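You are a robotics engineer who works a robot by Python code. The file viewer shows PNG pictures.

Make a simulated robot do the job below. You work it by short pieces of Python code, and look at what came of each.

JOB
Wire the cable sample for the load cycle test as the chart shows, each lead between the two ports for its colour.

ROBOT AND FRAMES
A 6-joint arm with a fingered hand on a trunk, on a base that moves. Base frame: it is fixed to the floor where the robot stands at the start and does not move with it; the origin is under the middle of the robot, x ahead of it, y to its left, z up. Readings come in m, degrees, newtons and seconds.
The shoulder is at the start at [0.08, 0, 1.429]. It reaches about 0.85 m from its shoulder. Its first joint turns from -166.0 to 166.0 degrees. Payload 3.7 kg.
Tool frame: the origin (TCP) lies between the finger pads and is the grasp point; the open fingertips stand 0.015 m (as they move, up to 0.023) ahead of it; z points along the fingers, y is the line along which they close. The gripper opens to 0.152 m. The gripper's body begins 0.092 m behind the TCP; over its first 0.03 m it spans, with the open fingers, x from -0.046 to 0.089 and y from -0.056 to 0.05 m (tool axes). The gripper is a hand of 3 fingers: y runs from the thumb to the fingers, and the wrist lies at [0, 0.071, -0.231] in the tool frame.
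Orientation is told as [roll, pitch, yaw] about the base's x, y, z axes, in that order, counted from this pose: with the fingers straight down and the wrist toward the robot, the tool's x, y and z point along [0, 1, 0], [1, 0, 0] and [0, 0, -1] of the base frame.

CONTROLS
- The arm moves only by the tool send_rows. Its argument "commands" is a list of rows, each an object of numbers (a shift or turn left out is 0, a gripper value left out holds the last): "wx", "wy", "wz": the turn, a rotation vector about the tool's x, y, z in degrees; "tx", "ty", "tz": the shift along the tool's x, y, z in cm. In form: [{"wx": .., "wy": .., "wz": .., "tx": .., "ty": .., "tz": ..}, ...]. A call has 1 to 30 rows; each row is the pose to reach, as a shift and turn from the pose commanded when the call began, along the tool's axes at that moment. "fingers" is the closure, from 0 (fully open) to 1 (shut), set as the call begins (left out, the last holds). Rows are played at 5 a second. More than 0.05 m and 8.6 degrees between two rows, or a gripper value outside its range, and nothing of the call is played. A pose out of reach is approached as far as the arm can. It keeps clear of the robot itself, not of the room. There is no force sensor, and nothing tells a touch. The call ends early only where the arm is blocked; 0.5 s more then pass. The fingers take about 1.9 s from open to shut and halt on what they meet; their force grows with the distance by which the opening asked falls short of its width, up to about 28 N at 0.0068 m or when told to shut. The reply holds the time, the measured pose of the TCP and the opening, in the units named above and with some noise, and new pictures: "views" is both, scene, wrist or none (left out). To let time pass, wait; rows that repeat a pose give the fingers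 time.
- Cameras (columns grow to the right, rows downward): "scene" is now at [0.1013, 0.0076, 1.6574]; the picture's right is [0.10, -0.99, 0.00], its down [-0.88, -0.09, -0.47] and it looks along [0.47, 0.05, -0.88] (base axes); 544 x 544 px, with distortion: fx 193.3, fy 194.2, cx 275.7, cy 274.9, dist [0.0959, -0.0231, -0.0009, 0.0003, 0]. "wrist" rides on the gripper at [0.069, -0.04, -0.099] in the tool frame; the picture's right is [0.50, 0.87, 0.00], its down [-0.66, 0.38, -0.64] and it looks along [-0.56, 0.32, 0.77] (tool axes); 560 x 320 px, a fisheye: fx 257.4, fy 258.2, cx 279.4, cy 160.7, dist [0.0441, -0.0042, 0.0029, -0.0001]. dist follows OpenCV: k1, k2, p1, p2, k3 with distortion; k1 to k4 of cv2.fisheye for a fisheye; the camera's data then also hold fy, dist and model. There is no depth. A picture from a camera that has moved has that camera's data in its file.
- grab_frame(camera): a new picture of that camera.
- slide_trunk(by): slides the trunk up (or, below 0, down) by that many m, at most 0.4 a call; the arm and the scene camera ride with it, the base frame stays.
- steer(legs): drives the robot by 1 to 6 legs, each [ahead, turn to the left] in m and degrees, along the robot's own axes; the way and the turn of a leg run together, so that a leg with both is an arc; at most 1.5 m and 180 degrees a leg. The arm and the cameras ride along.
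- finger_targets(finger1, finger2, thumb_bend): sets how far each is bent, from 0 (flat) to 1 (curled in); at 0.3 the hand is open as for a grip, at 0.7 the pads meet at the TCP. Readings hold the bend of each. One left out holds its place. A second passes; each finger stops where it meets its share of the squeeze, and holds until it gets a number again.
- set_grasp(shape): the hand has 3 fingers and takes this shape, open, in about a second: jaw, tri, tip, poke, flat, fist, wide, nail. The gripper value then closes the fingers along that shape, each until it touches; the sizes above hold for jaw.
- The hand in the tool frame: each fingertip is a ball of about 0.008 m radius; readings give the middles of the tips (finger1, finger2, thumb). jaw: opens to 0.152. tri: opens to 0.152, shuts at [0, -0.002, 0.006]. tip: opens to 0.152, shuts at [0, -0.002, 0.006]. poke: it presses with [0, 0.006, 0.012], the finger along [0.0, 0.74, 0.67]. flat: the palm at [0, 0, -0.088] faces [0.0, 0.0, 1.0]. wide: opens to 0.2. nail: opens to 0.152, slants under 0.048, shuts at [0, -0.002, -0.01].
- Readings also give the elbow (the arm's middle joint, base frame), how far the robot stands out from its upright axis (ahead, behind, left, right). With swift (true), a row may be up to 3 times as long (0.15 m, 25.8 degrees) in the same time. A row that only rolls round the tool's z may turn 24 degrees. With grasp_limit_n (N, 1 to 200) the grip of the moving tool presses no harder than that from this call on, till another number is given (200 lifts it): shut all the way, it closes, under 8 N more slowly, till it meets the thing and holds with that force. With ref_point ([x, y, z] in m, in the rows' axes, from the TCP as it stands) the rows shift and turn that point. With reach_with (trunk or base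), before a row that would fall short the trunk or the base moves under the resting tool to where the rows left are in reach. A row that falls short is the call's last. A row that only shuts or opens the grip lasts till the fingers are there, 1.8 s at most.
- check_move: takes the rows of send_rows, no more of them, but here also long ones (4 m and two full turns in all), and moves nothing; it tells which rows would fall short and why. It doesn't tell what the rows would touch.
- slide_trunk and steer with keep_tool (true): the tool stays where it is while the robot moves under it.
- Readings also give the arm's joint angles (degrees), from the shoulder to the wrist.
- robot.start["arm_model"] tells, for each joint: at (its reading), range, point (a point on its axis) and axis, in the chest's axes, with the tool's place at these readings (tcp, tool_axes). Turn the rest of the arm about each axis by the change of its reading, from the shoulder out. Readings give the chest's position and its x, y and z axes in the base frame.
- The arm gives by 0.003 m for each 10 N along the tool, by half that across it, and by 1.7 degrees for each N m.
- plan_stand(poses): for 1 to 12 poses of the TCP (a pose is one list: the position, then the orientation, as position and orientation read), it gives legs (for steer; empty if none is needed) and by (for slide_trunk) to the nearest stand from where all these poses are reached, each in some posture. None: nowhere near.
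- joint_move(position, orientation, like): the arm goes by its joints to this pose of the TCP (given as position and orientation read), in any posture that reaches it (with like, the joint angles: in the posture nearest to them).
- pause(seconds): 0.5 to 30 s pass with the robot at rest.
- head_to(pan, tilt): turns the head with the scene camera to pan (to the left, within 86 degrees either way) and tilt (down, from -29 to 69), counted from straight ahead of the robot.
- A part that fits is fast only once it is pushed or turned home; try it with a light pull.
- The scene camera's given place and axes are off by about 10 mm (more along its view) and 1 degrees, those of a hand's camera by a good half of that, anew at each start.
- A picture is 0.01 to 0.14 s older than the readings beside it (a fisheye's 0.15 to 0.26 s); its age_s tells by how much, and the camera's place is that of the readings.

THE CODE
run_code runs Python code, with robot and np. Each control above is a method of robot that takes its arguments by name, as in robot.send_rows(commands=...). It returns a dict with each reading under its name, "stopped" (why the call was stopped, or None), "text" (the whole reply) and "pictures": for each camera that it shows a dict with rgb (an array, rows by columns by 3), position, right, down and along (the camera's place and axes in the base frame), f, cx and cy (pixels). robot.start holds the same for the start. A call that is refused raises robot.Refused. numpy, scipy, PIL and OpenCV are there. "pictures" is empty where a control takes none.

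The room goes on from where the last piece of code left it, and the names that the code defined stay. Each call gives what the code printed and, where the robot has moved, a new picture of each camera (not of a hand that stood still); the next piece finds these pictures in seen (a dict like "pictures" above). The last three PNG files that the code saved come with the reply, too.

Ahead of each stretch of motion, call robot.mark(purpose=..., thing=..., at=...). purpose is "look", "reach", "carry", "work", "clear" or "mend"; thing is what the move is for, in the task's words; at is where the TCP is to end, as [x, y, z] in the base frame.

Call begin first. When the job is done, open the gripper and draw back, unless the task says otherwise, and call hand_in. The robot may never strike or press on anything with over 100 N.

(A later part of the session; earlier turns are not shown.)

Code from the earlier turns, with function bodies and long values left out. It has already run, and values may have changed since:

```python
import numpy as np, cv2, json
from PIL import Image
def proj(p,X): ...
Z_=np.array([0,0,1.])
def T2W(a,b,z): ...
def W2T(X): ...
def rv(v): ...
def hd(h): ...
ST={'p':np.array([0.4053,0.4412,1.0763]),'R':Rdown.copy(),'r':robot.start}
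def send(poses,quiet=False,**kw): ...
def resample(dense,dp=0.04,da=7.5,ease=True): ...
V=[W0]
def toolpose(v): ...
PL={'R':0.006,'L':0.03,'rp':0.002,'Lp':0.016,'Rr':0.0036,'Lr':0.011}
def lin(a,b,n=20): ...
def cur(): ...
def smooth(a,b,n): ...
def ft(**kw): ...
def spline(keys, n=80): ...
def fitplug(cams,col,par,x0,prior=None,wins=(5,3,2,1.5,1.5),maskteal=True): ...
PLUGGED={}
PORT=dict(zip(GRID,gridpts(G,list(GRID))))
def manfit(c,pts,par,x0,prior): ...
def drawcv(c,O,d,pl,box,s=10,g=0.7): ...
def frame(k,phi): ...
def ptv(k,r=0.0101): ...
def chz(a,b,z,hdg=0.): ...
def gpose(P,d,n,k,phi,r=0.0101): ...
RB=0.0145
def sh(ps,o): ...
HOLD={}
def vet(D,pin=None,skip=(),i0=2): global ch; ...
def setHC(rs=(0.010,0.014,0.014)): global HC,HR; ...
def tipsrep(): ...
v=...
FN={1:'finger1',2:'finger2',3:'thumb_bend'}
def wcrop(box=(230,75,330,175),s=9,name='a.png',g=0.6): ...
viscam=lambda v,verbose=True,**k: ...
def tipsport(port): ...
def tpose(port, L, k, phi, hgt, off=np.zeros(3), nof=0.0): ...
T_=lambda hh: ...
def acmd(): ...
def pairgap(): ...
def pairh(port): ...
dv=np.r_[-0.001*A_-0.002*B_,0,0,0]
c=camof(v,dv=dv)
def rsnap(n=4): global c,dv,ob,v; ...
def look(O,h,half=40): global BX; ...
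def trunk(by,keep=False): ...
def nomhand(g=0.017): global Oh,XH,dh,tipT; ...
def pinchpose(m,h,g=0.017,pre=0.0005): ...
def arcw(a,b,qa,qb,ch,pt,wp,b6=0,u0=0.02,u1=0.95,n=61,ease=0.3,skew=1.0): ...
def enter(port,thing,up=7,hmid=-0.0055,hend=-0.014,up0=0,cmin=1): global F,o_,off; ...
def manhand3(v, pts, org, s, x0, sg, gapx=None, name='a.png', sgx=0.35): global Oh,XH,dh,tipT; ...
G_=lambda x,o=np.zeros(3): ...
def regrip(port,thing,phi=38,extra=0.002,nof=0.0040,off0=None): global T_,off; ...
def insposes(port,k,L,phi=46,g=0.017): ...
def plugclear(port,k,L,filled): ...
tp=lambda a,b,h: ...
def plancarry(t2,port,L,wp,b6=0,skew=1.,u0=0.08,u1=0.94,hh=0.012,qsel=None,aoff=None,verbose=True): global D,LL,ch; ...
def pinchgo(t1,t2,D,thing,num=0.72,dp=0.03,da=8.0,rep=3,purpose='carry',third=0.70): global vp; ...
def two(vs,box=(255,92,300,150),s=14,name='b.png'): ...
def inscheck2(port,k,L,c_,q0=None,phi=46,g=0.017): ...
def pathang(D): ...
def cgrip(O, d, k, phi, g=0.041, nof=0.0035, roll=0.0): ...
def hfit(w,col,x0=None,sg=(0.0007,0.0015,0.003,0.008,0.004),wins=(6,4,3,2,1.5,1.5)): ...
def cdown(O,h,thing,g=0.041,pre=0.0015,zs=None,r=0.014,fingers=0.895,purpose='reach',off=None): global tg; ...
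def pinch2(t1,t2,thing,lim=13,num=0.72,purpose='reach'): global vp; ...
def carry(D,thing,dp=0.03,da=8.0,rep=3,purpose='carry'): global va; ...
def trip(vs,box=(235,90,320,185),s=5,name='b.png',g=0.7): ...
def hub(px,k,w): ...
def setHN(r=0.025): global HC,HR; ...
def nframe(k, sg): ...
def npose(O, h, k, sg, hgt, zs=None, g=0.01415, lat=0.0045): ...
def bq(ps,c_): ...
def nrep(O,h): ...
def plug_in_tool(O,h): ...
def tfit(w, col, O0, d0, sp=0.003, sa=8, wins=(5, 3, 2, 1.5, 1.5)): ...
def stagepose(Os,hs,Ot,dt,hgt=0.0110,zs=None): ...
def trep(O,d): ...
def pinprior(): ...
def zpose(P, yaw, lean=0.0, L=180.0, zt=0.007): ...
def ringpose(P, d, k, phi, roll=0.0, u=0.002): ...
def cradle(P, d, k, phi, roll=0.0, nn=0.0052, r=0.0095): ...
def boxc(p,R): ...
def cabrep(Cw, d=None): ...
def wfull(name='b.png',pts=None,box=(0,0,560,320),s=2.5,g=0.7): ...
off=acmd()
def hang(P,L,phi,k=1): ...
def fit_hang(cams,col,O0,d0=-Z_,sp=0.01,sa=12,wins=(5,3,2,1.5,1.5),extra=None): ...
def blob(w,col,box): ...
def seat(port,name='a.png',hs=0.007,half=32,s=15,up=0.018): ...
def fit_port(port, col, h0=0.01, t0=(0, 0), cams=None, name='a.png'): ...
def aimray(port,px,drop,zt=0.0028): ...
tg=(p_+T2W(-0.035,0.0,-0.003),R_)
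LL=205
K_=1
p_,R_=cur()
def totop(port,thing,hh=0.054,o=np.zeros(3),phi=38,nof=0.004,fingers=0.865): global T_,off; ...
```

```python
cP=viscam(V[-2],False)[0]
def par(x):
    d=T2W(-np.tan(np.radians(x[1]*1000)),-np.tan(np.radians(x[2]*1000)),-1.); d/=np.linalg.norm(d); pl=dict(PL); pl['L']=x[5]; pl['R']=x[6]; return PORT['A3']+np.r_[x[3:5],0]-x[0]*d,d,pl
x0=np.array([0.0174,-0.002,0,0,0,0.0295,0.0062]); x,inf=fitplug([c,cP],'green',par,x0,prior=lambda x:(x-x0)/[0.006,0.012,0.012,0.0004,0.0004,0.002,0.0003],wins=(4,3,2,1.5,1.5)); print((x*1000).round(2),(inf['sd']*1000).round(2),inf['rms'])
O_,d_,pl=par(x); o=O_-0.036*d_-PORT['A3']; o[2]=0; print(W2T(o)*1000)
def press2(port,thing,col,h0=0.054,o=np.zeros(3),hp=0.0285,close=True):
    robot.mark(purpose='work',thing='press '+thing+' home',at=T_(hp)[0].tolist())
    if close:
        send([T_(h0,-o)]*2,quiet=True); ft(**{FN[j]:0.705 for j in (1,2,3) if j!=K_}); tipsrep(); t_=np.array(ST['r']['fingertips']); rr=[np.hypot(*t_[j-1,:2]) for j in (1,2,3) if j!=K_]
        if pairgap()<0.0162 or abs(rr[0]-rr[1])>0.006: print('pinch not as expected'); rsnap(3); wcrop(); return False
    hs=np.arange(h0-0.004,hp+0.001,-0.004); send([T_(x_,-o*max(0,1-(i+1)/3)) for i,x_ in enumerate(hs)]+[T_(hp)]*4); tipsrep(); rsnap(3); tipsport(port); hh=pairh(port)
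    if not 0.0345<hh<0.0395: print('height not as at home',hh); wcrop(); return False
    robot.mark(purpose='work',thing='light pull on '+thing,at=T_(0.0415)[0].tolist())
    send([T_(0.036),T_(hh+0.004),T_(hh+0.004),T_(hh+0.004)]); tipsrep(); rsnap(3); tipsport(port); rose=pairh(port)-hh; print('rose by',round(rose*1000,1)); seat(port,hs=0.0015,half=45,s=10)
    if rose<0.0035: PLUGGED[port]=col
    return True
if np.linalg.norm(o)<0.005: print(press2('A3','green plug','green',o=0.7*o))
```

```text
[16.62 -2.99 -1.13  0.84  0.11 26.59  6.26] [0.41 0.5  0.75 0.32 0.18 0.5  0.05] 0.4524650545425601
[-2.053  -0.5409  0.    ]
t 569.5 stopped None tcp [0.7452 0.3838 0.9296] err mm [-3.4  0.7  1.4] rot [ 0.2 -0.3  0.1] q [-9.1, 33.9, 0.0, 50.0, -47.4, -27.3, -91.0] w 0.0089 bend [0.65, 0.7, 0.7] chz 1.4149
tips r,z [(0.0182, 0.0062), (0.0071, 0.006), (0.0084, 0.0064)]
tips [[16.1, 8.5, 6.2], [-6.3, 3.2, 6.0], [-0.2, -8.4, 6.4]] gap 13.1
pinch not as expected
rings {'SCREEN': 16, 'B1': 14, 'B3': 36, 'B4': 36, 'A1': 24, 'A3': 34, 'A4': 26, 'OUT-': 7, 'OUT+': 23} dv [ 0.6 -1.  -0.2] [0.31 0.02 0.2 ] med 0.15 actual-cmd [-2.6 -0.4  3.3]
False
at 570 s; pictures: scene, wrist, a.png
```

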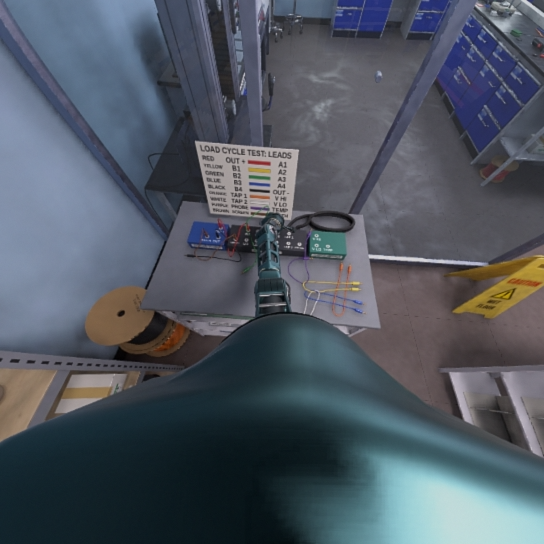

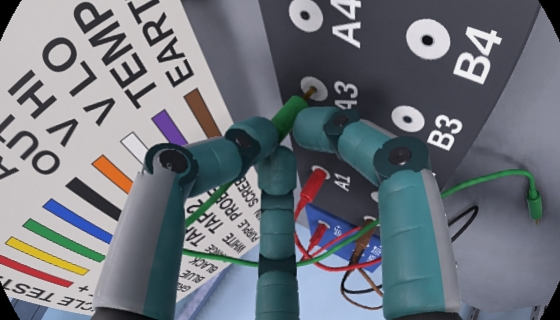

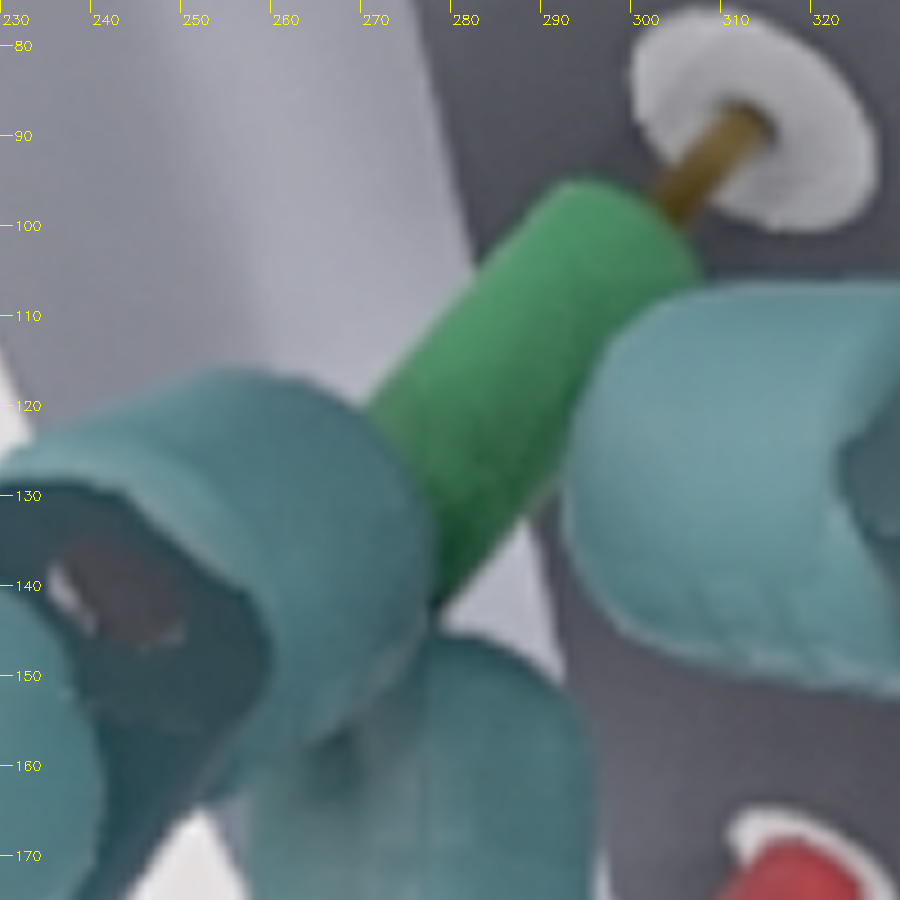

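```python
O_,d_=fit_port('A3','green',0.0172,(3,0),name=None)
robot.mark(purpose='mend',thing='top of green plug',at=T_(0.050)[0].tolist())
o=-0.0025*hd(LL); send([cur(),T_(0.052,-0.5*o),T_(0.050,-o),T_(0.050,-o),T_(0.050,-o)],fingers=0.865); rsnap(3); tipsport('A3'); O_,d_=fit_port('A3','green',0.0172,(0,0))
def pinchmiss(X):
    # where the pair's pads will meet, against point X: (toward the hand's side n, sideways, height)
    p,R=toolpose(v); p=p+dv[:3]; R=rv(dv[3:])@R; P=p+R@ptv(K_,0.0105); Fr=R@frame(K_,38); e=(X-P)@Fr; print('point from the pads (side,n,down) mm',(e*1000).round(1),'px of pads',proj(c,P)[0].round(1),'px of point',proj(c,X)[0].round(1)); return e,Fr
e,Fr=pinchmiss(O_-0.034*d_); e,Fr=pinchmiss(PORT['A3']+0.051*Z_)
```

```text
shoulder 17.4 lean of top a,b [ 0.9 -6.1] sd [0.4 0.7 1. ] 31 0.53
t 571.0 stopped None tcp [0.7493 0.3848 0.9264] err mm [-2.9  0.3  2.2] rot [ 0.2 -0.3  0.1] q [-9.2, 35.4, 0.0, 46.3, -50.8, -26.0, -87.2] w 0.0214 bend [0.63, 0.65, 0.65] chz 1.4149
rings {'SCREEN': 18, 'B1': 12, 'B3': 30, 'B4': 36, 'A1': 25, 'A3': 26, 'A4': 27, 'OUT-': 5, 'OUT+': 23} dv [ 0.4 -1.8  0.6] [0.28 0.02 0.31] med 0.19 actual-cmd [-2.3 -0.2  3.3]
tip centres rel port [[-19.1, -10.5, 36.9], [-3.8, 14.5, 55.3], [9.4, -14.3, 55.5]] pair mid [ 2.8  0.1 55.4]
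shoulder 17.2 lean of top a,b [-3.1 -3.9] sd [0.4 0.5 0.7] 38 0.5
point from the pads (side,n,down) mm [ 1.4  6.1 -0.5] px of pads [266.9 152.1] px of point [272.7 151.9]
point from the pads (side,n,down) mm [-0.5  2.5 -0.5] px of pads [266.9 152.1] px of point [270.  153.8]
at 571 s; pictures: scene, wrist, a.png
```

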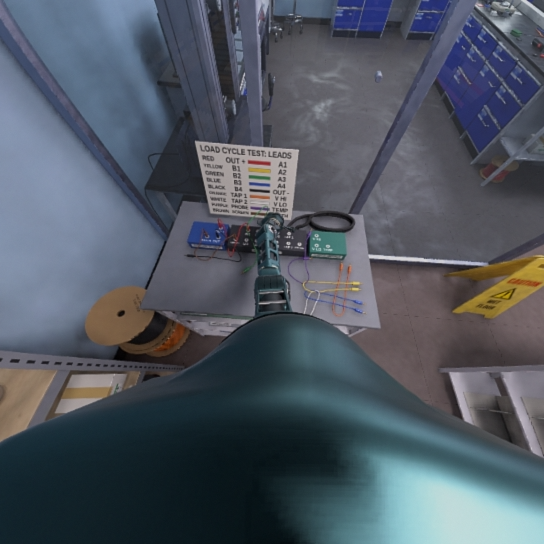

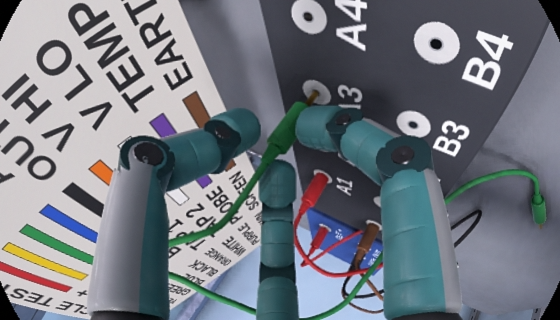

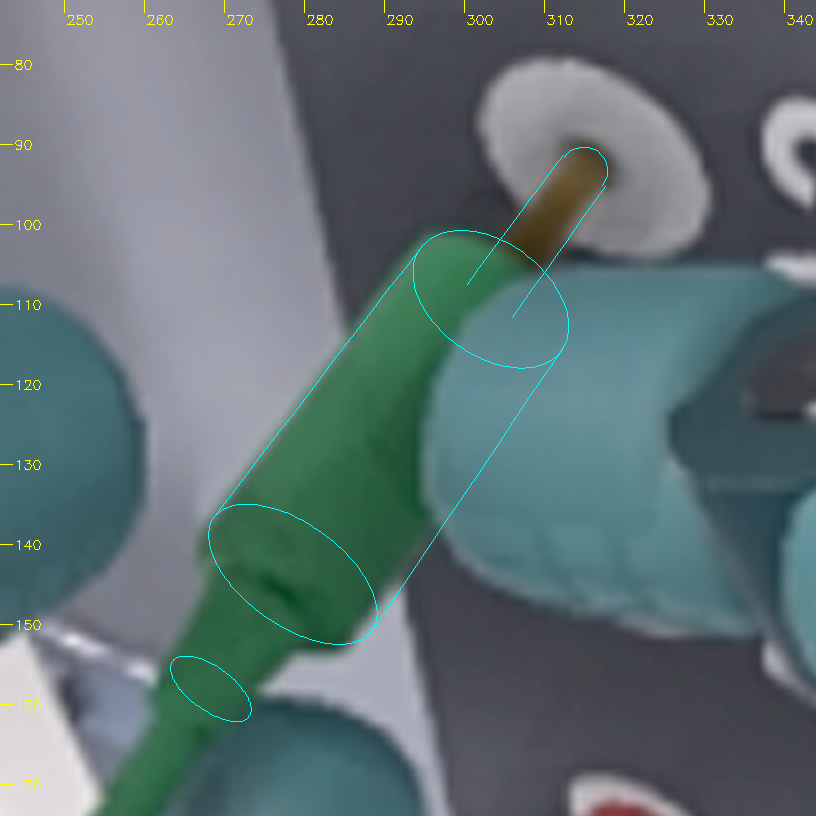

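```python
o=0.0003*hd(LL); print(press2('A3','green plug','green',h0=0.050,o=o))
```

```text
t 573.3 stopped None tcp [0.7467 0.3847 0.9263] err mm [-3.   1.3  2.1] rot [ 0.2 -0.3  0. ] q [-9.1, 34.8, 0.0, 47.5, -49.9, -26.2, -88.2] w 0.0091 bend [0.65, 0.68, 0.7] chz 1.4149
tips r,z [(0.0184, 0.0054), (0.0101, 0.0071), (0.0078, 0.0065)]
tips [[16.0, 9.0, 5.4], [-8.7, 5.1, 7.1], [0.0, -7.8, 6.5]] gap 15.6
pinch not as expected
rings {'SCREEN': 16, 'B1': 12, 'B3': 30, 'B4': 36, 'A1': 25, 'A3': 27, 'A4': 29, 'OUT-': 8, 'OUT+': 23} dv [ 1.2 -0.1 -0.4] [ 0.22 -0.05  0.13] med 0.17 actual-cmd [-2.  -0.3  3.5]
False
at 574 s; pictures: scene, wrist, a.png
```

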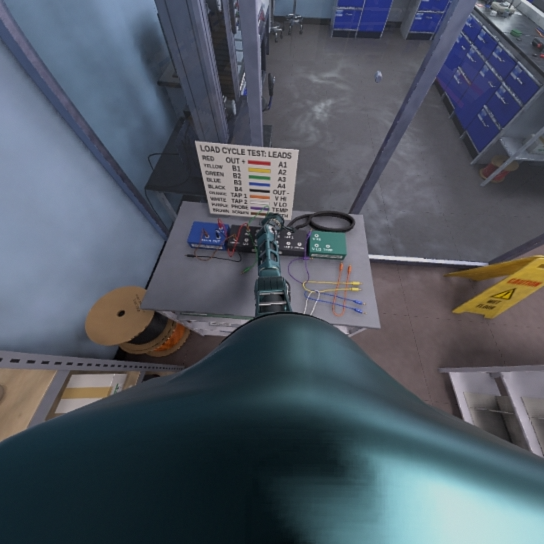

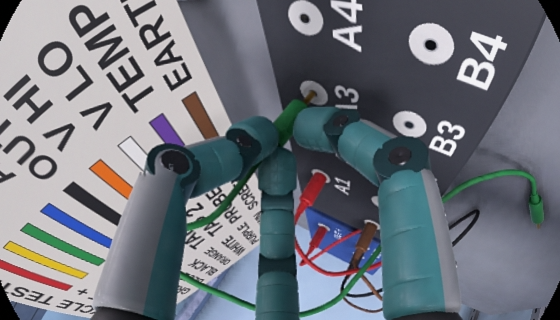

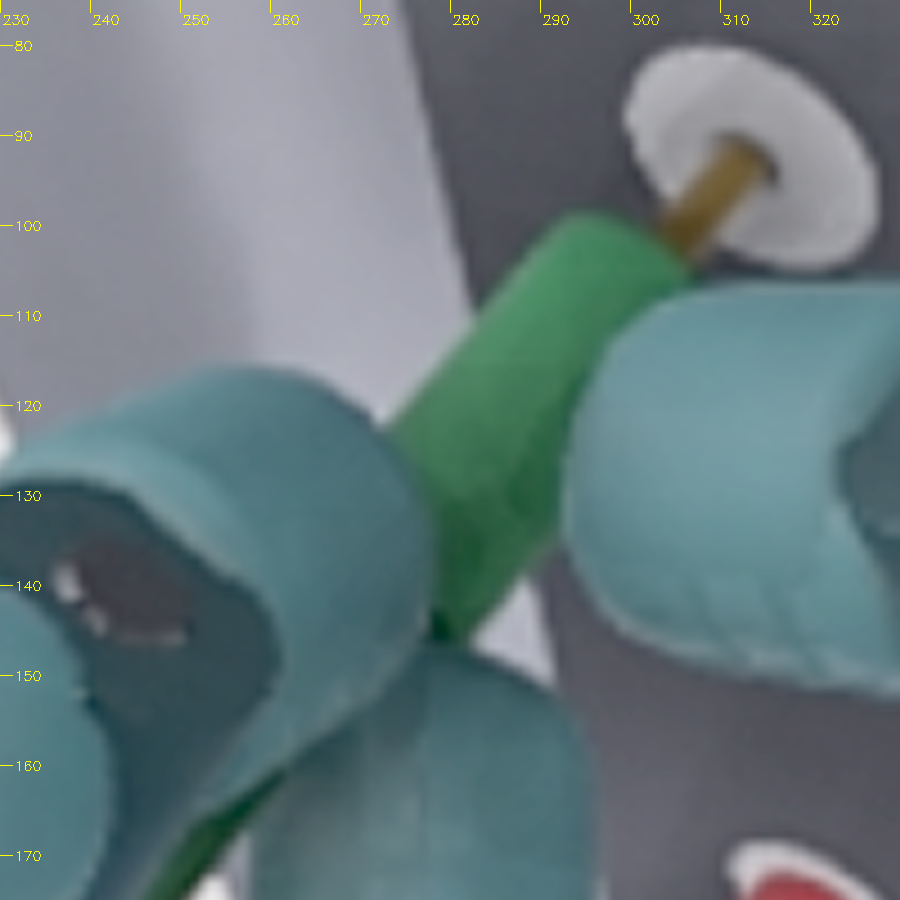

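```python
o=-0.0008*hd(LL); T0=T_; T_=lambda h_,o_=np.zeros(3):T0(h_,o_-o)
print(press2('A3','green plug','green',h0=0.050,close=False))
```

```text
t 575.8 stopped None tcp [0.7495 0.3852 0.9219] err mm [-1.2  1.4 19.2] rot [ 0.7 -1.9  0.2] q [-9.0, 37.4, 0.0, 39.3, -62.5, -22.0, -74.1] w 0.0097 bend [0.65, 0.68, 0.7] chz 1.416
tips [[16.0, 9.0, 5.4], [-9.3, 6.2, 8.3], [-0.4, -8.4, 5.7]] gap 17.3
rings {'SCREEN': 15, 'B1': 10, 'B3': 25, 'B4': 36, 'A1': 25, 'A2': 12, 'A3': 23, 'A4': 32, 'OUT-': 4, 'OUT+': 21} dv [ 0.5 -2.3 -0.3] [0.24 0.01 0.18] med 0.2 actual-cmd [ 0.4  0.2 19.6]
tip centres rel port [[-16.0, -9.2, 33.3], [-2.6, 8.5, 46.1], [2.9, -7.9, 47.9]] pair mid [ 0.2  0.3 47. ]
height not as at home 0.04697633476594143
False
at 576 s; pictures: scene, wrist, a.png
```

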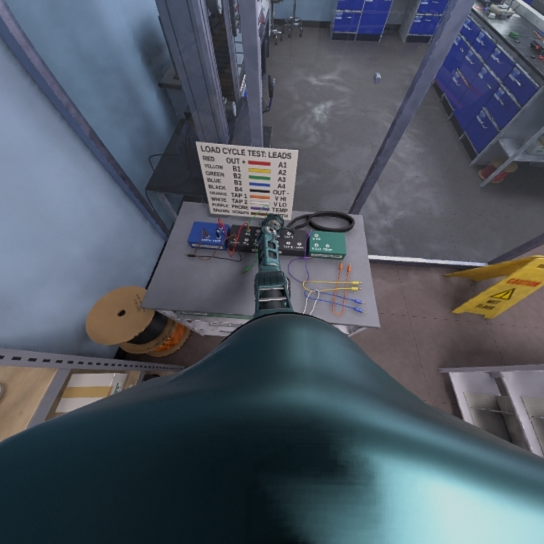

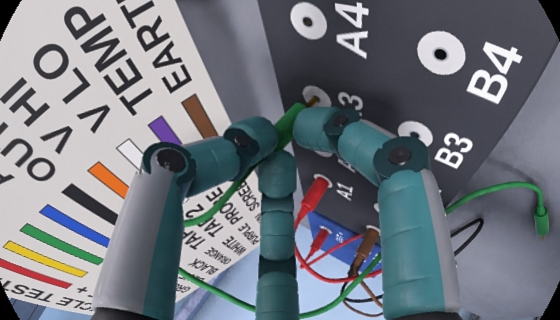

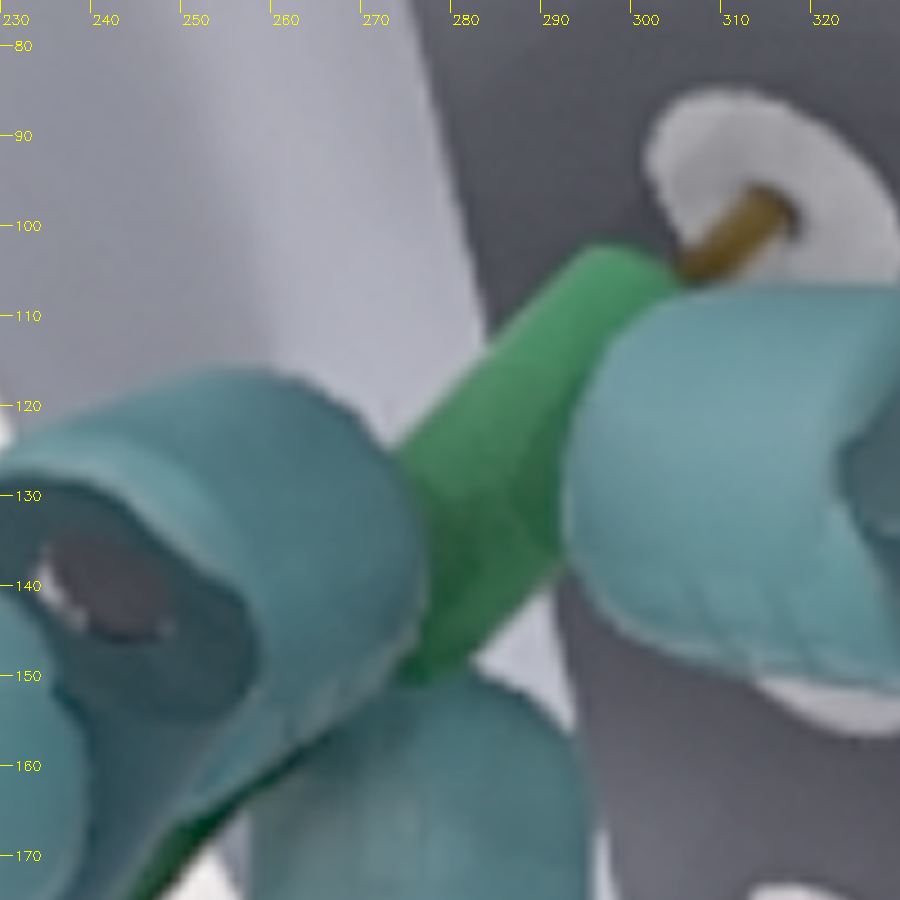

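```python
O_,d_=fit_port('A3','green',0.0172,(5,0),name='b.png')
robot.mark(purpose='mend',thing='green plug',at=T_(0.046)[0].tolist())
send([T_(0.036),T_(0.042),T_(0.045),T_(0.045),T_(0.045)]); tipsrep(); rsnap(3); tipsport('A3'); O_,d_=fit_port('A3','green',0.0172,(3,0)); e,Fr=pinchmiss(O_-0.031*d_)
```

```text
shoulder 17.7 lean of top a,b [ -1.  -13.9] sd [0.4 0.6 0.7] 25 0.39
t 577.0 stopped None tcp [0.7475 0.3834 0.9226] err mm [-3.2 -0.4  3.4] rot [ 0.1 -0.4 -0.1] q [-9.0, 35.3, 0.0, 45.4, -52.6, -25.1, -85.2] w 0.0097 bend [0.65, 0.69, 0.7] chz 1.4157
tips [[16.0, 9.0, 5.4], [-8.8, 4.9, 5.9], [-0.4, -9.2, 7.1]] gap 16.5
rings {'SCREEN': 17, 'B1': 14, 'B3': 26, 'B4': 35, 'A1': 26, 'A2': 10, 'A3': 21, 'A4': 36, 'OUT-': 8, 'OUT+': 20} dv [ 1.2 -1.4  1.3] [ 0.29 -0.03  0.3 ] med 0.18 actual-cmd [-2.1 -1.3  4.7]
tip centres rel port [[-19.0, -10.9, 35.3], [-5.8, 5.0, 49.6], [1.7, -9.6, 48.5]] pair mid [-2.  -2.3 49. ]
shoulder 17.6 lean of top a,b [ -3.6 -15.2] sd [0.5 0.7 0.7] 27 0.53
point from the pads (side,n,down) mm [ 8.4  8.4 -0. ] px of pads [266.9 152.1] px of point [269.1 141.5]
at 577 s; pictures: scene, wrist, b.png, a.png
```

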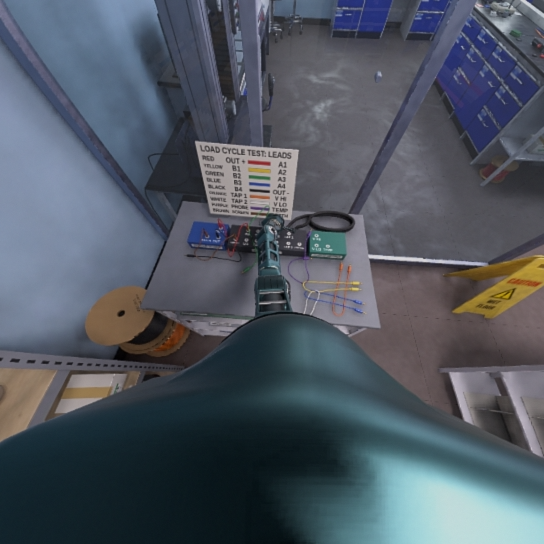

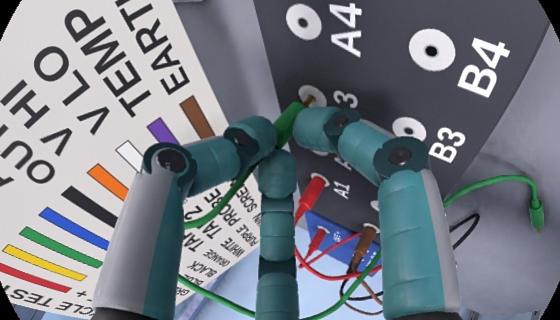

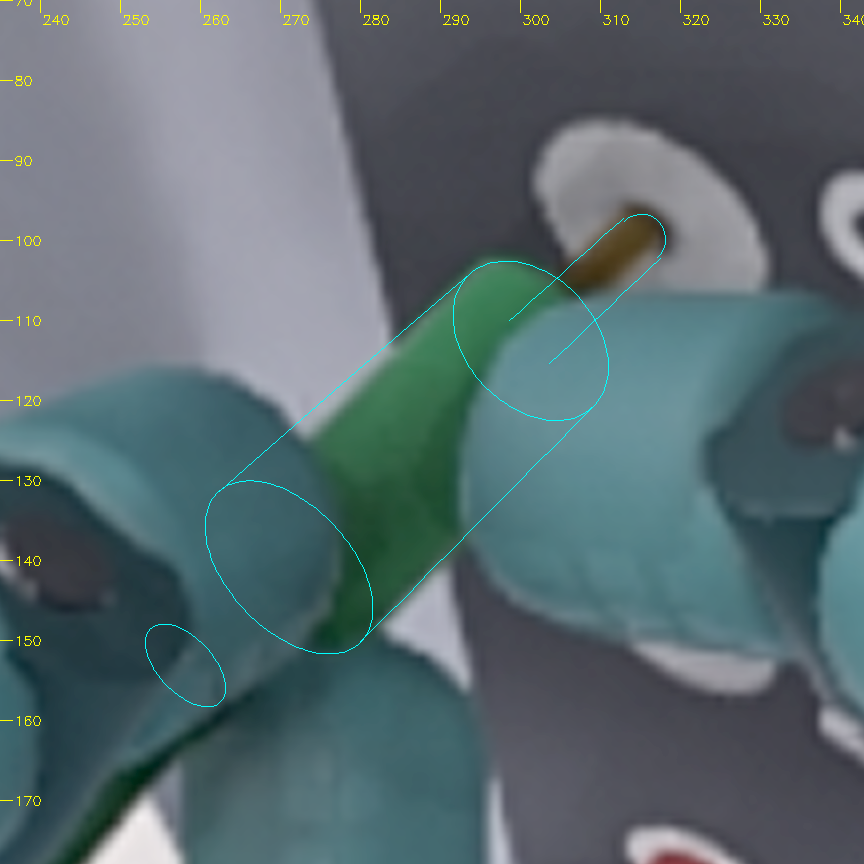

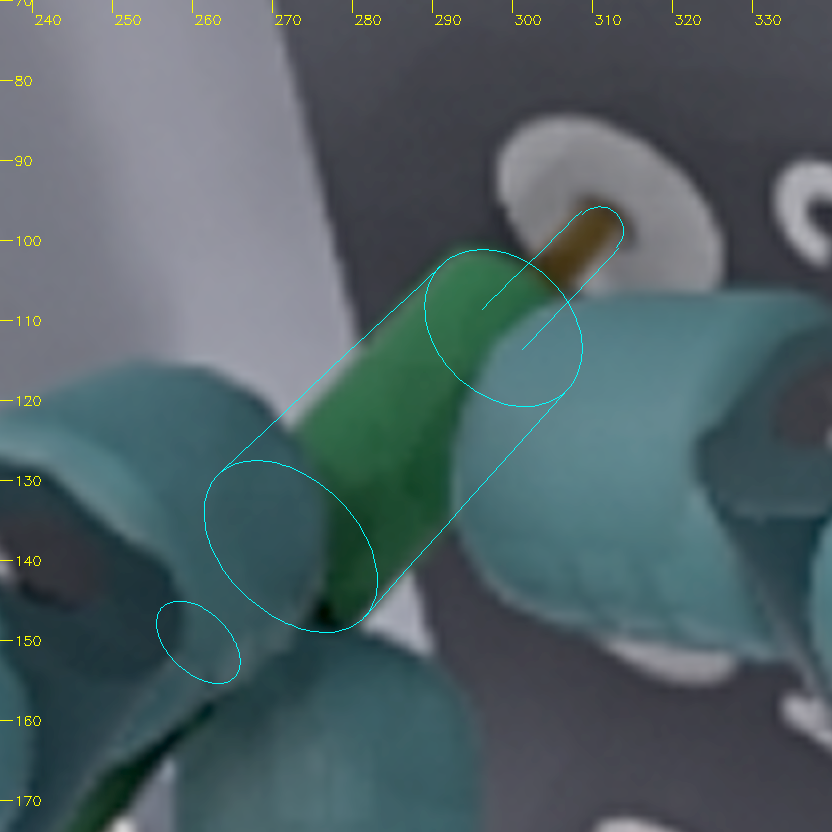

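```python
def tobarrel(port,thing,hs=0.0175,g=0.022,phi=35,o=np.zeros(3),purpose='reach',via=None):
    global B_P,offb
    offb=acmd(); offb[2]=0.002
    B_P=lambda h_,o_=np.zeros(3),ph=phi:sh(gpose(PORT[port]+h_*Z_+o_,-Z_,hd(LL),K_,ph,RB),offb)
    setHC((0.019,0.019,0.019)); tg=B_P(hs+g,o); D=spline([cur()]+(via or [])+[tg]); m_,c_=vet(D,i0=0)
    if m_<1: return False
    robot.mark(purpose=purpose,thing=thing,at=tg[0].tolist()); rs=resample(D,dp=0.012,da=5); send(([cur()] if pairgap()<0.025 else [])+rs+[tg]*2,fingers=0.85); rsnap(3); tipsport(port)
    e=acmd()-offb; print('offset error',(W2T(e)*1000).round(1)); e[2]=0; offb=offb+e; return True
def padmiss(X,phi=35):
    p,R=toolpose(v); p=p+dv[:3]; R=rv(dv[3:])@R; P=p+R@ptv(K_,RB); Fr=R@frame(K_,phi); e=(X-P)@Fr; print('point from the pads (side,n,down) mm',(e*1000).round(1),'px of pads',proj(c,P)[0].round(1),'px of point',proj(c,X)[0].round(1)); return e,Fr
tobarrel('A3','green plug',o=T2W(-0.001,-0.0003,0),purpose='mend'); O_,d_=fit_port('A3','green',0.0172,(-2,-1)); padmiss(O_-0.022*d_); padmiss(PORT['A3']+0.0395*Z_);
```

```text
q end [-10.  38.   0.  41. -52. -27. -87.] margin 39.0 min|q6| 25.0 {'table': (65, 0, 75), 'box': (12, 0, 71), 'chart': (40, 14, 0), 'plugs': (57, 8, 63)}
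t 578.8 stopped None tcp [0.7438 0.3847 0.9148] err mm [-3.5  0.5  0.7] rot [0.1 0.  0. ] q [-9.4, 36.6, 0.0, 43.5, -49.8, -27.2, -89.2] w 0.022 bend [0.64, 0.64, 0.64] chz 1.4155
rings {'SCREEN': 26, 'B1': 27, 'B2': 9, 'B3': 14, 'B4': 36, 'A1': 26, 'A2': 30, 'A3': 21, 'A4': 36, 'OUT-': 9, 'EARTH': 3, 'OUT+': 21} dv [-0.4 -0.7  0.7] [ 0.45 -0.02  0.17] med 0.19 actual-cmd [-2.7 -1.1  2. ]
tip centres rel port [[-24.7, -10.8, 27.0], [-9.8, 14.8, 43.4], [4.6, -16.8, 44.5]] pair mid [-2.6 -1.  44. ]
offset error [-0.5  0.2  0. ]
shoulder 17.7 lean of top a,b [ -5.5 -13.5] sd [0.4 0.5 0.8] 40 0.42
point from the pads (side,n,down) mm [7.4 5.6 1. ] px of pads [263.6 153.6] px of point [264.5 142.4]
point from the pads (side,n,down) mm [ 0.6 -1.4  0.1] px of pads [263.6 153.6] px of point [261.3 152.6]
at 579 s; pictures: scene, wrist, a.png
```

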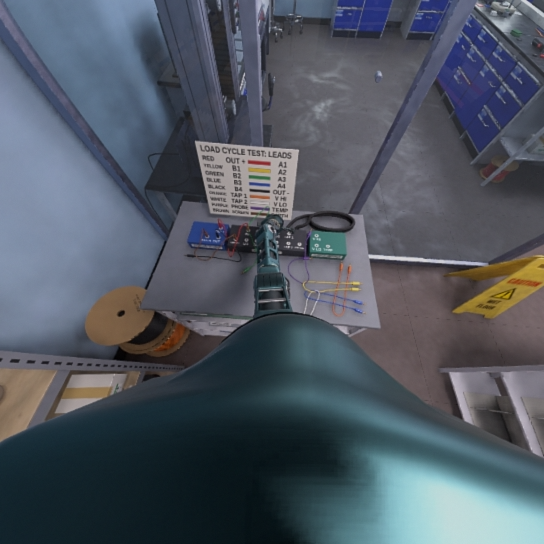

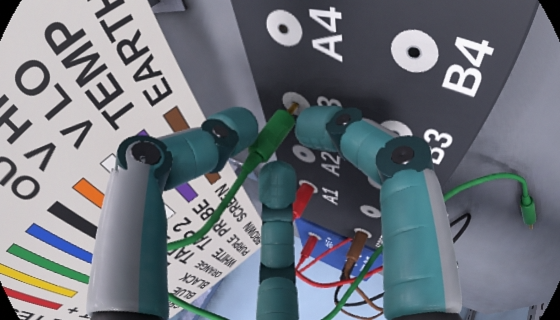

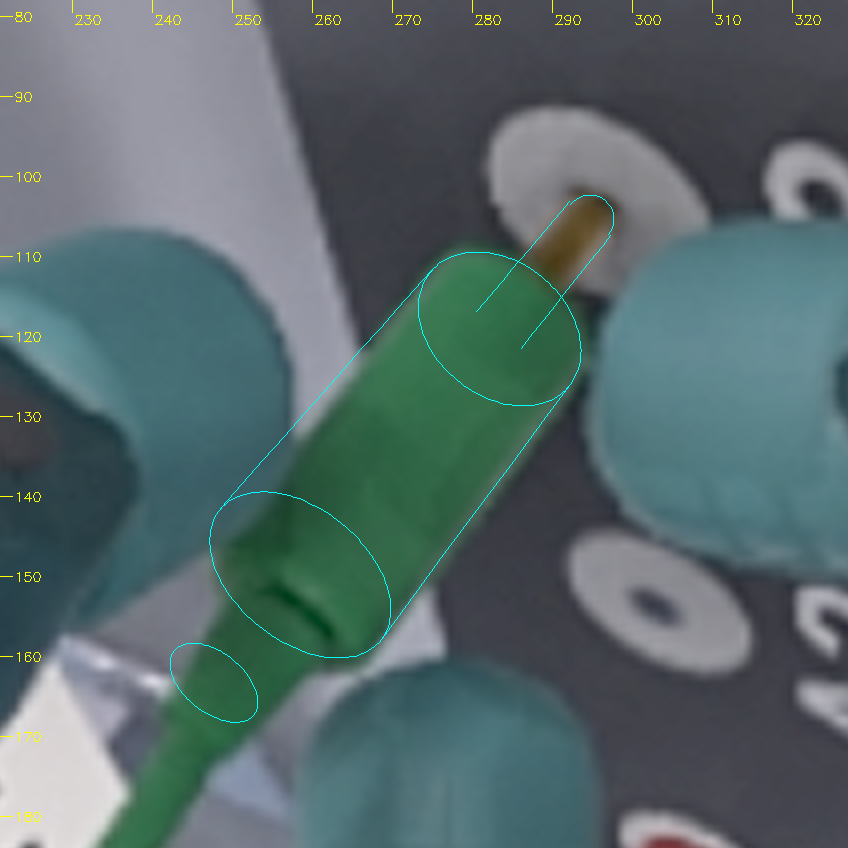

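```python
cP=c; X=O_-0.022*d_; o=X-PORT['A3']; o[2]=0; o*=0.9; tg=B_P(0.0385,o); robot.mark(purpose='mend',thing='green plug',at=tg[0].tolist())
send(smooth(cur(),tg,3)+[tg]*2); rsnap(3); tipsport('A3'); O_,d_=fit_port('A3','green',0.0176,(-5,-12)); e,Fr=padmiss(O_-0.022*d_); O2,d2=fit_port('A3','green',0.0176,(-5,-12),cams=[c,cP],name=None)
```

```text
t 579.8 stopped None tcp [0.7411 0.3763 0.9135] err mm [-4.5  0.2  0.4] rot [ 0.2 -0.1  0. ] q [-8.6, 35.7, 0.0, 45.0, -47.9, -26.9, -91.4] w 0.022 bend [0.64, 0.64, 0.64] chz 1.4155
rings {'SCREEN': 27, 'B1': 32, 'B2': 14, 'B3': 4, 'B4': 36, 'A1': 24, 'A2': 36, 'A3': 17, 'A4': 36, 'OUT-': 6, 'EARTH': 4, 'OUT+': 18} dv [ 1.8 -0.2  0.3] [ 0.16 -0.05  0.27] med 0.17 actual-cmd [-2.   0.1  2.6]
tip centres rel port [[-25.7, -17.6, 26.5], [-10.7, 8.0, 43.0], [3.6, -23.6, 44.0]] pair mid [-3.5 -7.8 43.5]
shoulder 17.3 lean of top a,b [ -5.6 -12.2] sd [0.5 0.6 0.9] 37 0.56
point from the pads (side,n,down) mm [0.6 1.  0.8] px of pads [263.6 153.6] px of point [265.1 151.7]
shoulder 17.2 lean of top a,b [ -5.8 -13.8] sd [0.4 0.4 0.6] 74 0.52
at 580 s; pictures: scene, wrist, a.png
```

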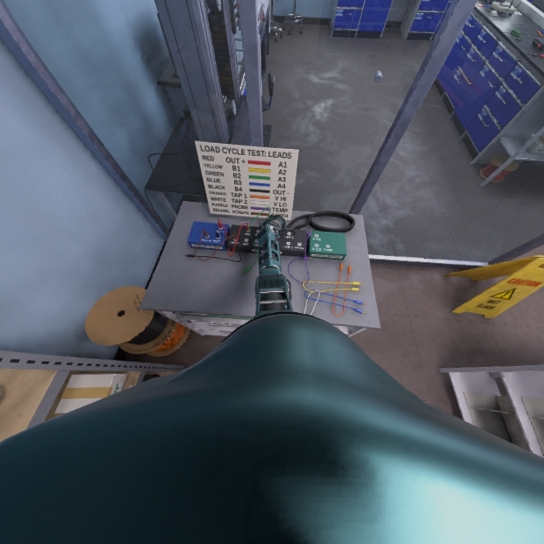

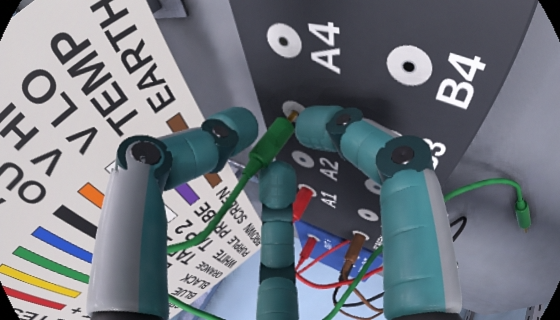

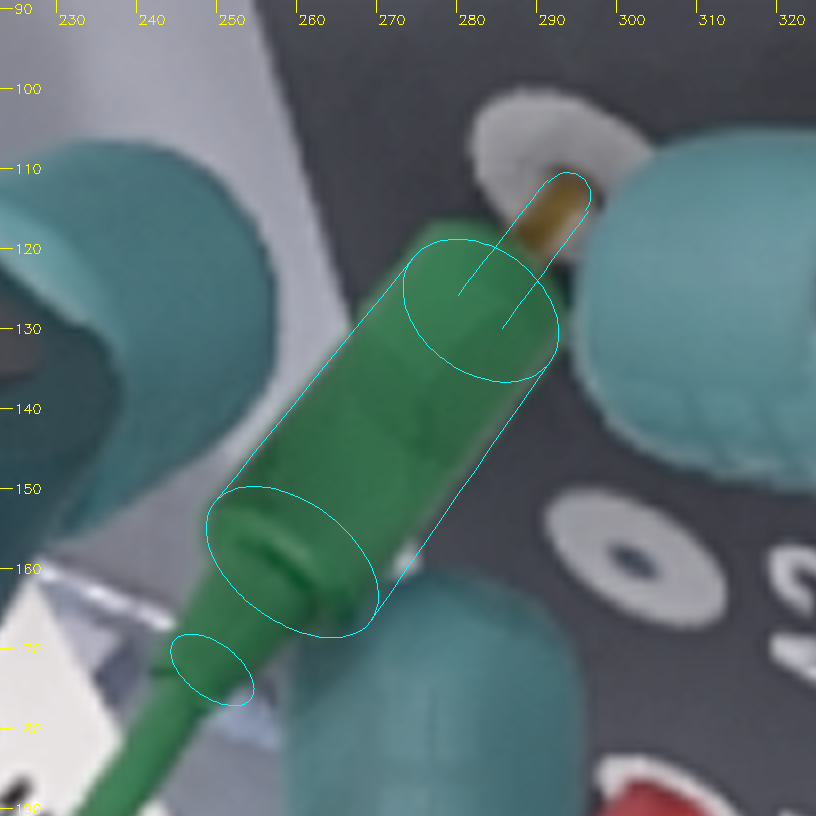

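```python
for h0,t0 in ((0.015,(-6,-12)),(0.017,(-8,-19)),(0.016,(-8,-17))):
    O_,d_=fit_port('A3','green',h0,t0); e,Fr=padmiss(O_-0.022*d_)
```

```text
shoulder 17.6 lean of top a,b [ -6.7 -18.2] sd [0.5 0.6 0.9] 31 0.33
point from the pads (side,n,down) mm [3.7 3.8 1.7] px of pads [263.6 153.6] px of point [266.5 146.5]
shoulder 17.7 lean of top a,b [ -6.7 -18.1] sd [0.5 0.6 0.8] 31 0.37
point from the pads (side,n,down) mm [3.7 3.8 1.6] px of pads [263.6 153.6] px of point [266.4 146.6]
shoulder 17.6 lean of top a,b [ -6.7 -18.1] sd [0.5 0.6 0.8] 31 0.37
point from the pads (side,n,down) mm [3.7 3.8 1.6] px of pads [263.6 153.6] px of point [266.4 146.7]
at 580 s; pictures: a.png
```

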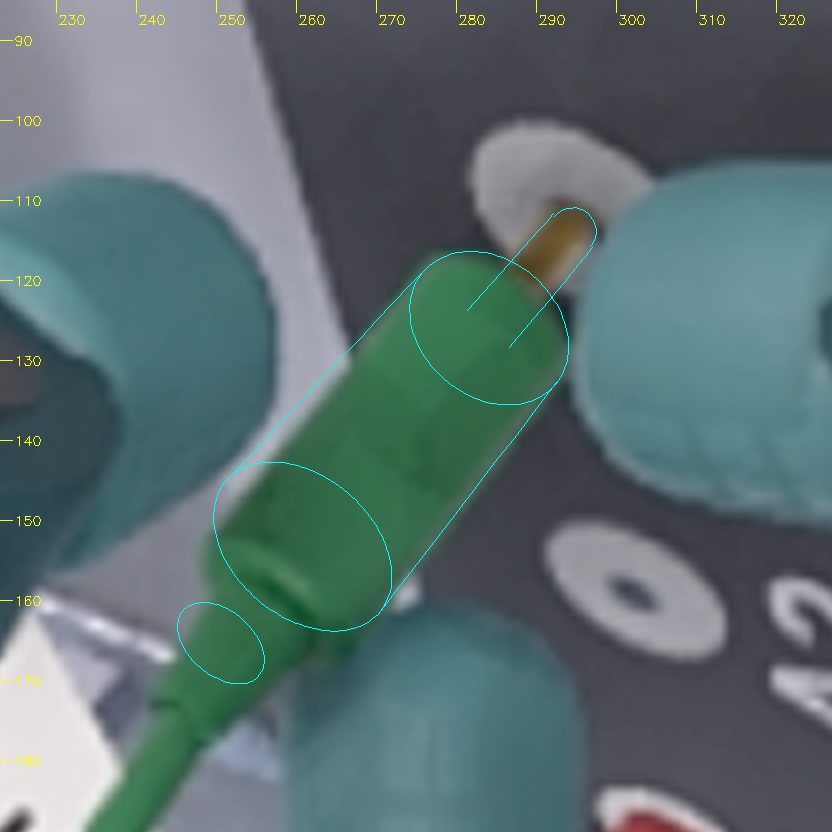

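```python
wcrop((230,95,320,185),12,'a.png',0.45)
```

```text
at 580 s; pictures: a.png
```

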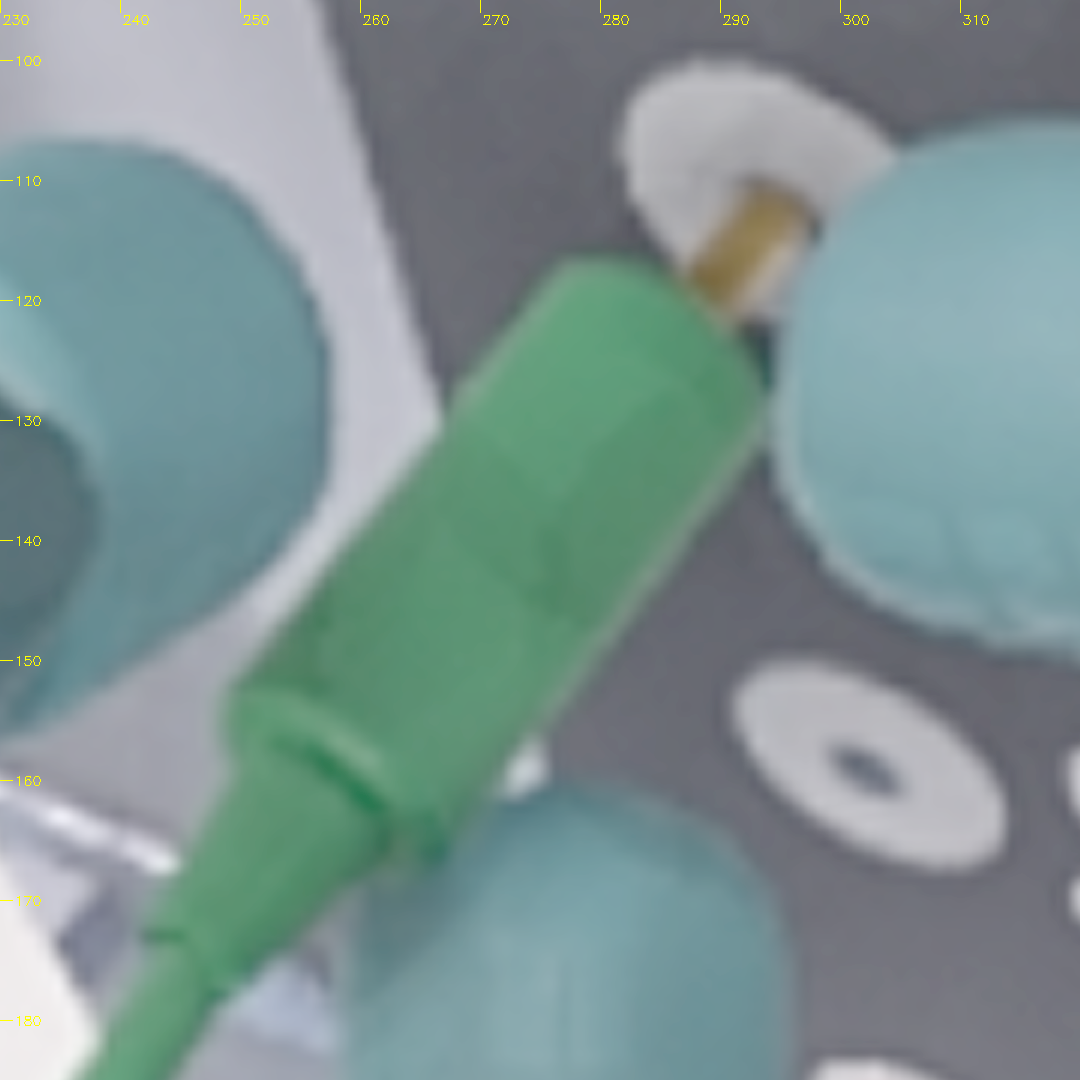

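```python
def man_port(port,pts,org,s,h0=0.016,t0=(0,0),name='a.png'):
    P={k:[(org[0]+q[0]/s,org[1]+q[1]/s) for q in pts[k]] for k in pts}
    def par(x):
        d=T2W(-np.tan(np.radians(x[1]*1000)),-np.tan(np.radians(x[2]*1000)),-1.); d/=np.linalg.norm(d); return PORT[port]+np.r_[x[3:5],0]-x[0]*d,d,PL
    x0=np.array([h0,t0[0]/1000,t0[1]/1000,0,0]); x=manfit(c,P,par,x0,lambda x:(x-x0)/[0.008,0.015,0.015,0.0004,0.0004]); O,d,_=par(x)
    u=proj(c,O-0.012*d)[0].round().astype(int); Image.fromarray(drawcv(c,O,d,PL,np.array([u[0]-48,u[1]-48,u[0]+48,u[1]+48]),9)).save(name); return O,d
pts={'side':[(520,310),(450,410),(370,510),(290,612),(240,680),(745,450),(670,555),(590,660),(510,765),(465,825)],'front':[(570,262),(625,258),(680,282),(730,328),(762,385)],'back':[(245,688),(300,695),(350,725),(410,790),(440,845)],'rel':[(150,935),(185,945),(215,985)],'pin':[(700,255),(735,205),(745,300),(790,245)]}
O_,d_=man_port('A3',pts,(230,95),12,0.014,(-2,-4)); e,Fr=padmiss(O_-0.022*d_)
```

```text
manfit [12.3  3.2  0.8 -0.5 -0.8] sd [0.3 0.5 0.8 0.3 0.2] rms 0.47
point from the pads (side,n,down) mm [-3.9 -6.6  4.9] px of pads [263.6 153.6] px of point [264.  151.4]
at 580 s; pictures: a.png
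```

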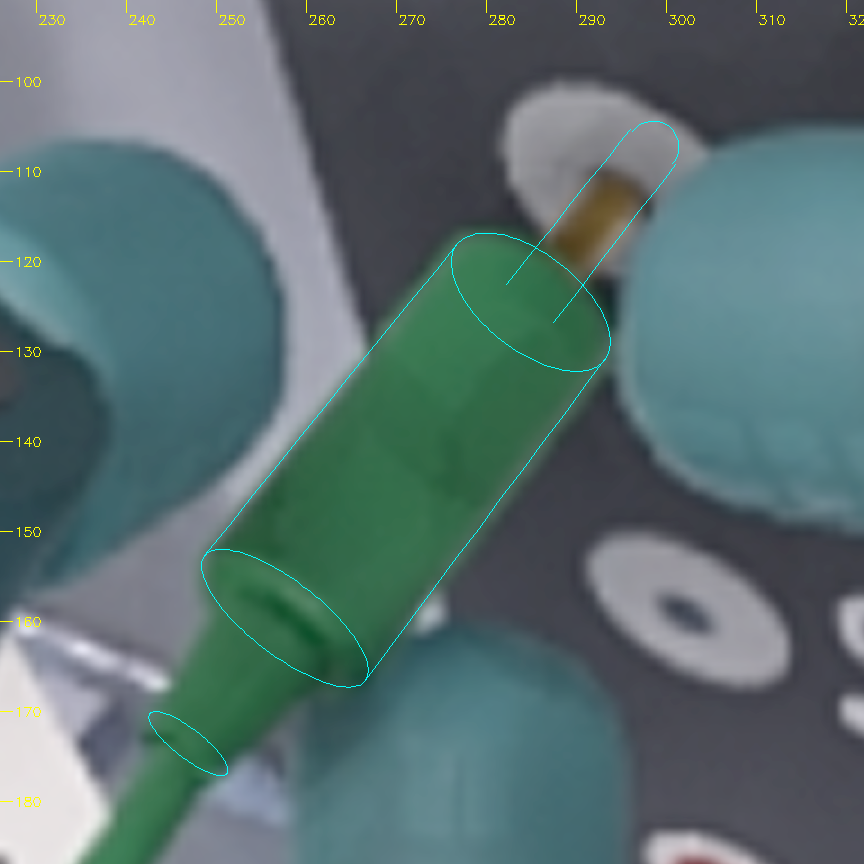

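```python
def fit_port(port,col,h0=0.010,t0=(0,0),cams=None,name='a.png',sl=0.004):
    # plug whose axis passes through the hole; the outline may be a little fat or thin
    def par(x):
        d=T2W(-np.tan(np.radians(x[1]*1000)),-np.tan(np.radians(x[2]*1000)),-1.); d/=np.linalg.norm(d); pl=dict(PL); pl['R']+=x[5]; pl['L']+=2*x[5]
        return PORT[port]+np.r_[x[3:5],0]-(x[0]-x[5])*d,d,pl
    best=None
    for hh in ([h0] if np.isscalar(h0) else h0):
        x0=np.array([hh,t0[0]/1000,t0[1]/1000,0,0,0.0002]); x,inf=fitplug(cams or [c],col,par,x0,prior=lambda x:(x-x0)/[0.006,sl/4,sl/4,0.0003,0.0003,0.0004],wins=(4,3,2,1.5,1.5))
        if best is None or inf['n']/(inf['rms']+0.3)>best[1]['n']/(best[1]['rms']+0.3): best=(x,inf)
    x,inf=best; O,d,_=par(x); O=O-x[5]*d
    print('shoulder',round(x[0]*1000,1),'lean of top a,b',(x[1:3]*1000).round(1),'fat',round(x[5]*1000,2),'sd',(inf['sd'][:3]*1000).round(1),inf['n'],round(inf['rms'],2))
    if name:
        u=proj(c,O-0.012*d)[0].round().astype(int); hf=int(0.028*257/np.linalg.norm(O-c['position'])); bx=np.array([u[0]-hf,max(0,u[1]-hf),u[0]+hf,max(0,u[1]-hf)+2*hf]); Image.fromarray(drawcv(c,O,d,PL,bx,max(4,450//hf))).save(name)
    return O,d
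fit_port('A3','green',(0.007,0.012,0.017),name=None)
o=T2W(0.0012,0,0); tg=B_P(0.0345,o); robot.mark(purpose='mend',thing='green plug',at=tg[0].tolist())
send(smooth(cur(),tg,3)+[tg]*2); rsnap(3); tipsport('A3'); O_,d_=fit_port('A3','green',(0.012,),(2,0)); e,Fr=padmiss(O_-0.022*d_); padmiss(PORT['A3']+0.0345*Z_);
```

```text
shoulder 17.3 lean of top a,b [ 1.1 -2.3] fat -0.17 sd [0.3 0.5 0.8] 39 0.17
t 580.9 stopped None tcp [0.747  0.3839 0.9095] err mm [-3.  -0.4  0.4] rot [0.1 0.  0. ] q [-9.4, 38.2, 0.0, 39.3, -53.9, -25.6, -84.6] w 0.022 bend [0.64, 0.64, 0.64] chz 1.4155
rings {'SCREEN': 27, 'B1': 26, 'B2': 11, 'B3': 7, 'B4': 35, 'A1': 24, 'A2': 36, 'A3': 16, 'A4': 36, 'OUT-': 3, 'OUT+': 19} dv [ 0.4 -1.2  1.4] [0.33 0.04 0.23] med 0.16 actual-cmd [-2.5 -1.3  2.2]
tip centres rel port [[-21.8, -10.8, 22.1], [-6.8, 14.8, 38.5], [7.5, -16.8, 39.6]] pair mid [ 0.3 -1.  39.1]
shoulder 11.0 lean of top a,b [4.  1.5] fat 0.07 sd [0.3 0.5 0.7] 38 0.38
point from the pads (side,n,down) mm [-0.4 -1.1  1.8] px of pads [263.6 153.6] px of point [264.4 151.6]
point from the pads (side,n,down) mm [-0.7  1.2  0.2] px of pads [263.6 153.6] px of point [266.  154.3]
at 581 s; pictures: scene, wrist, a.png
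```

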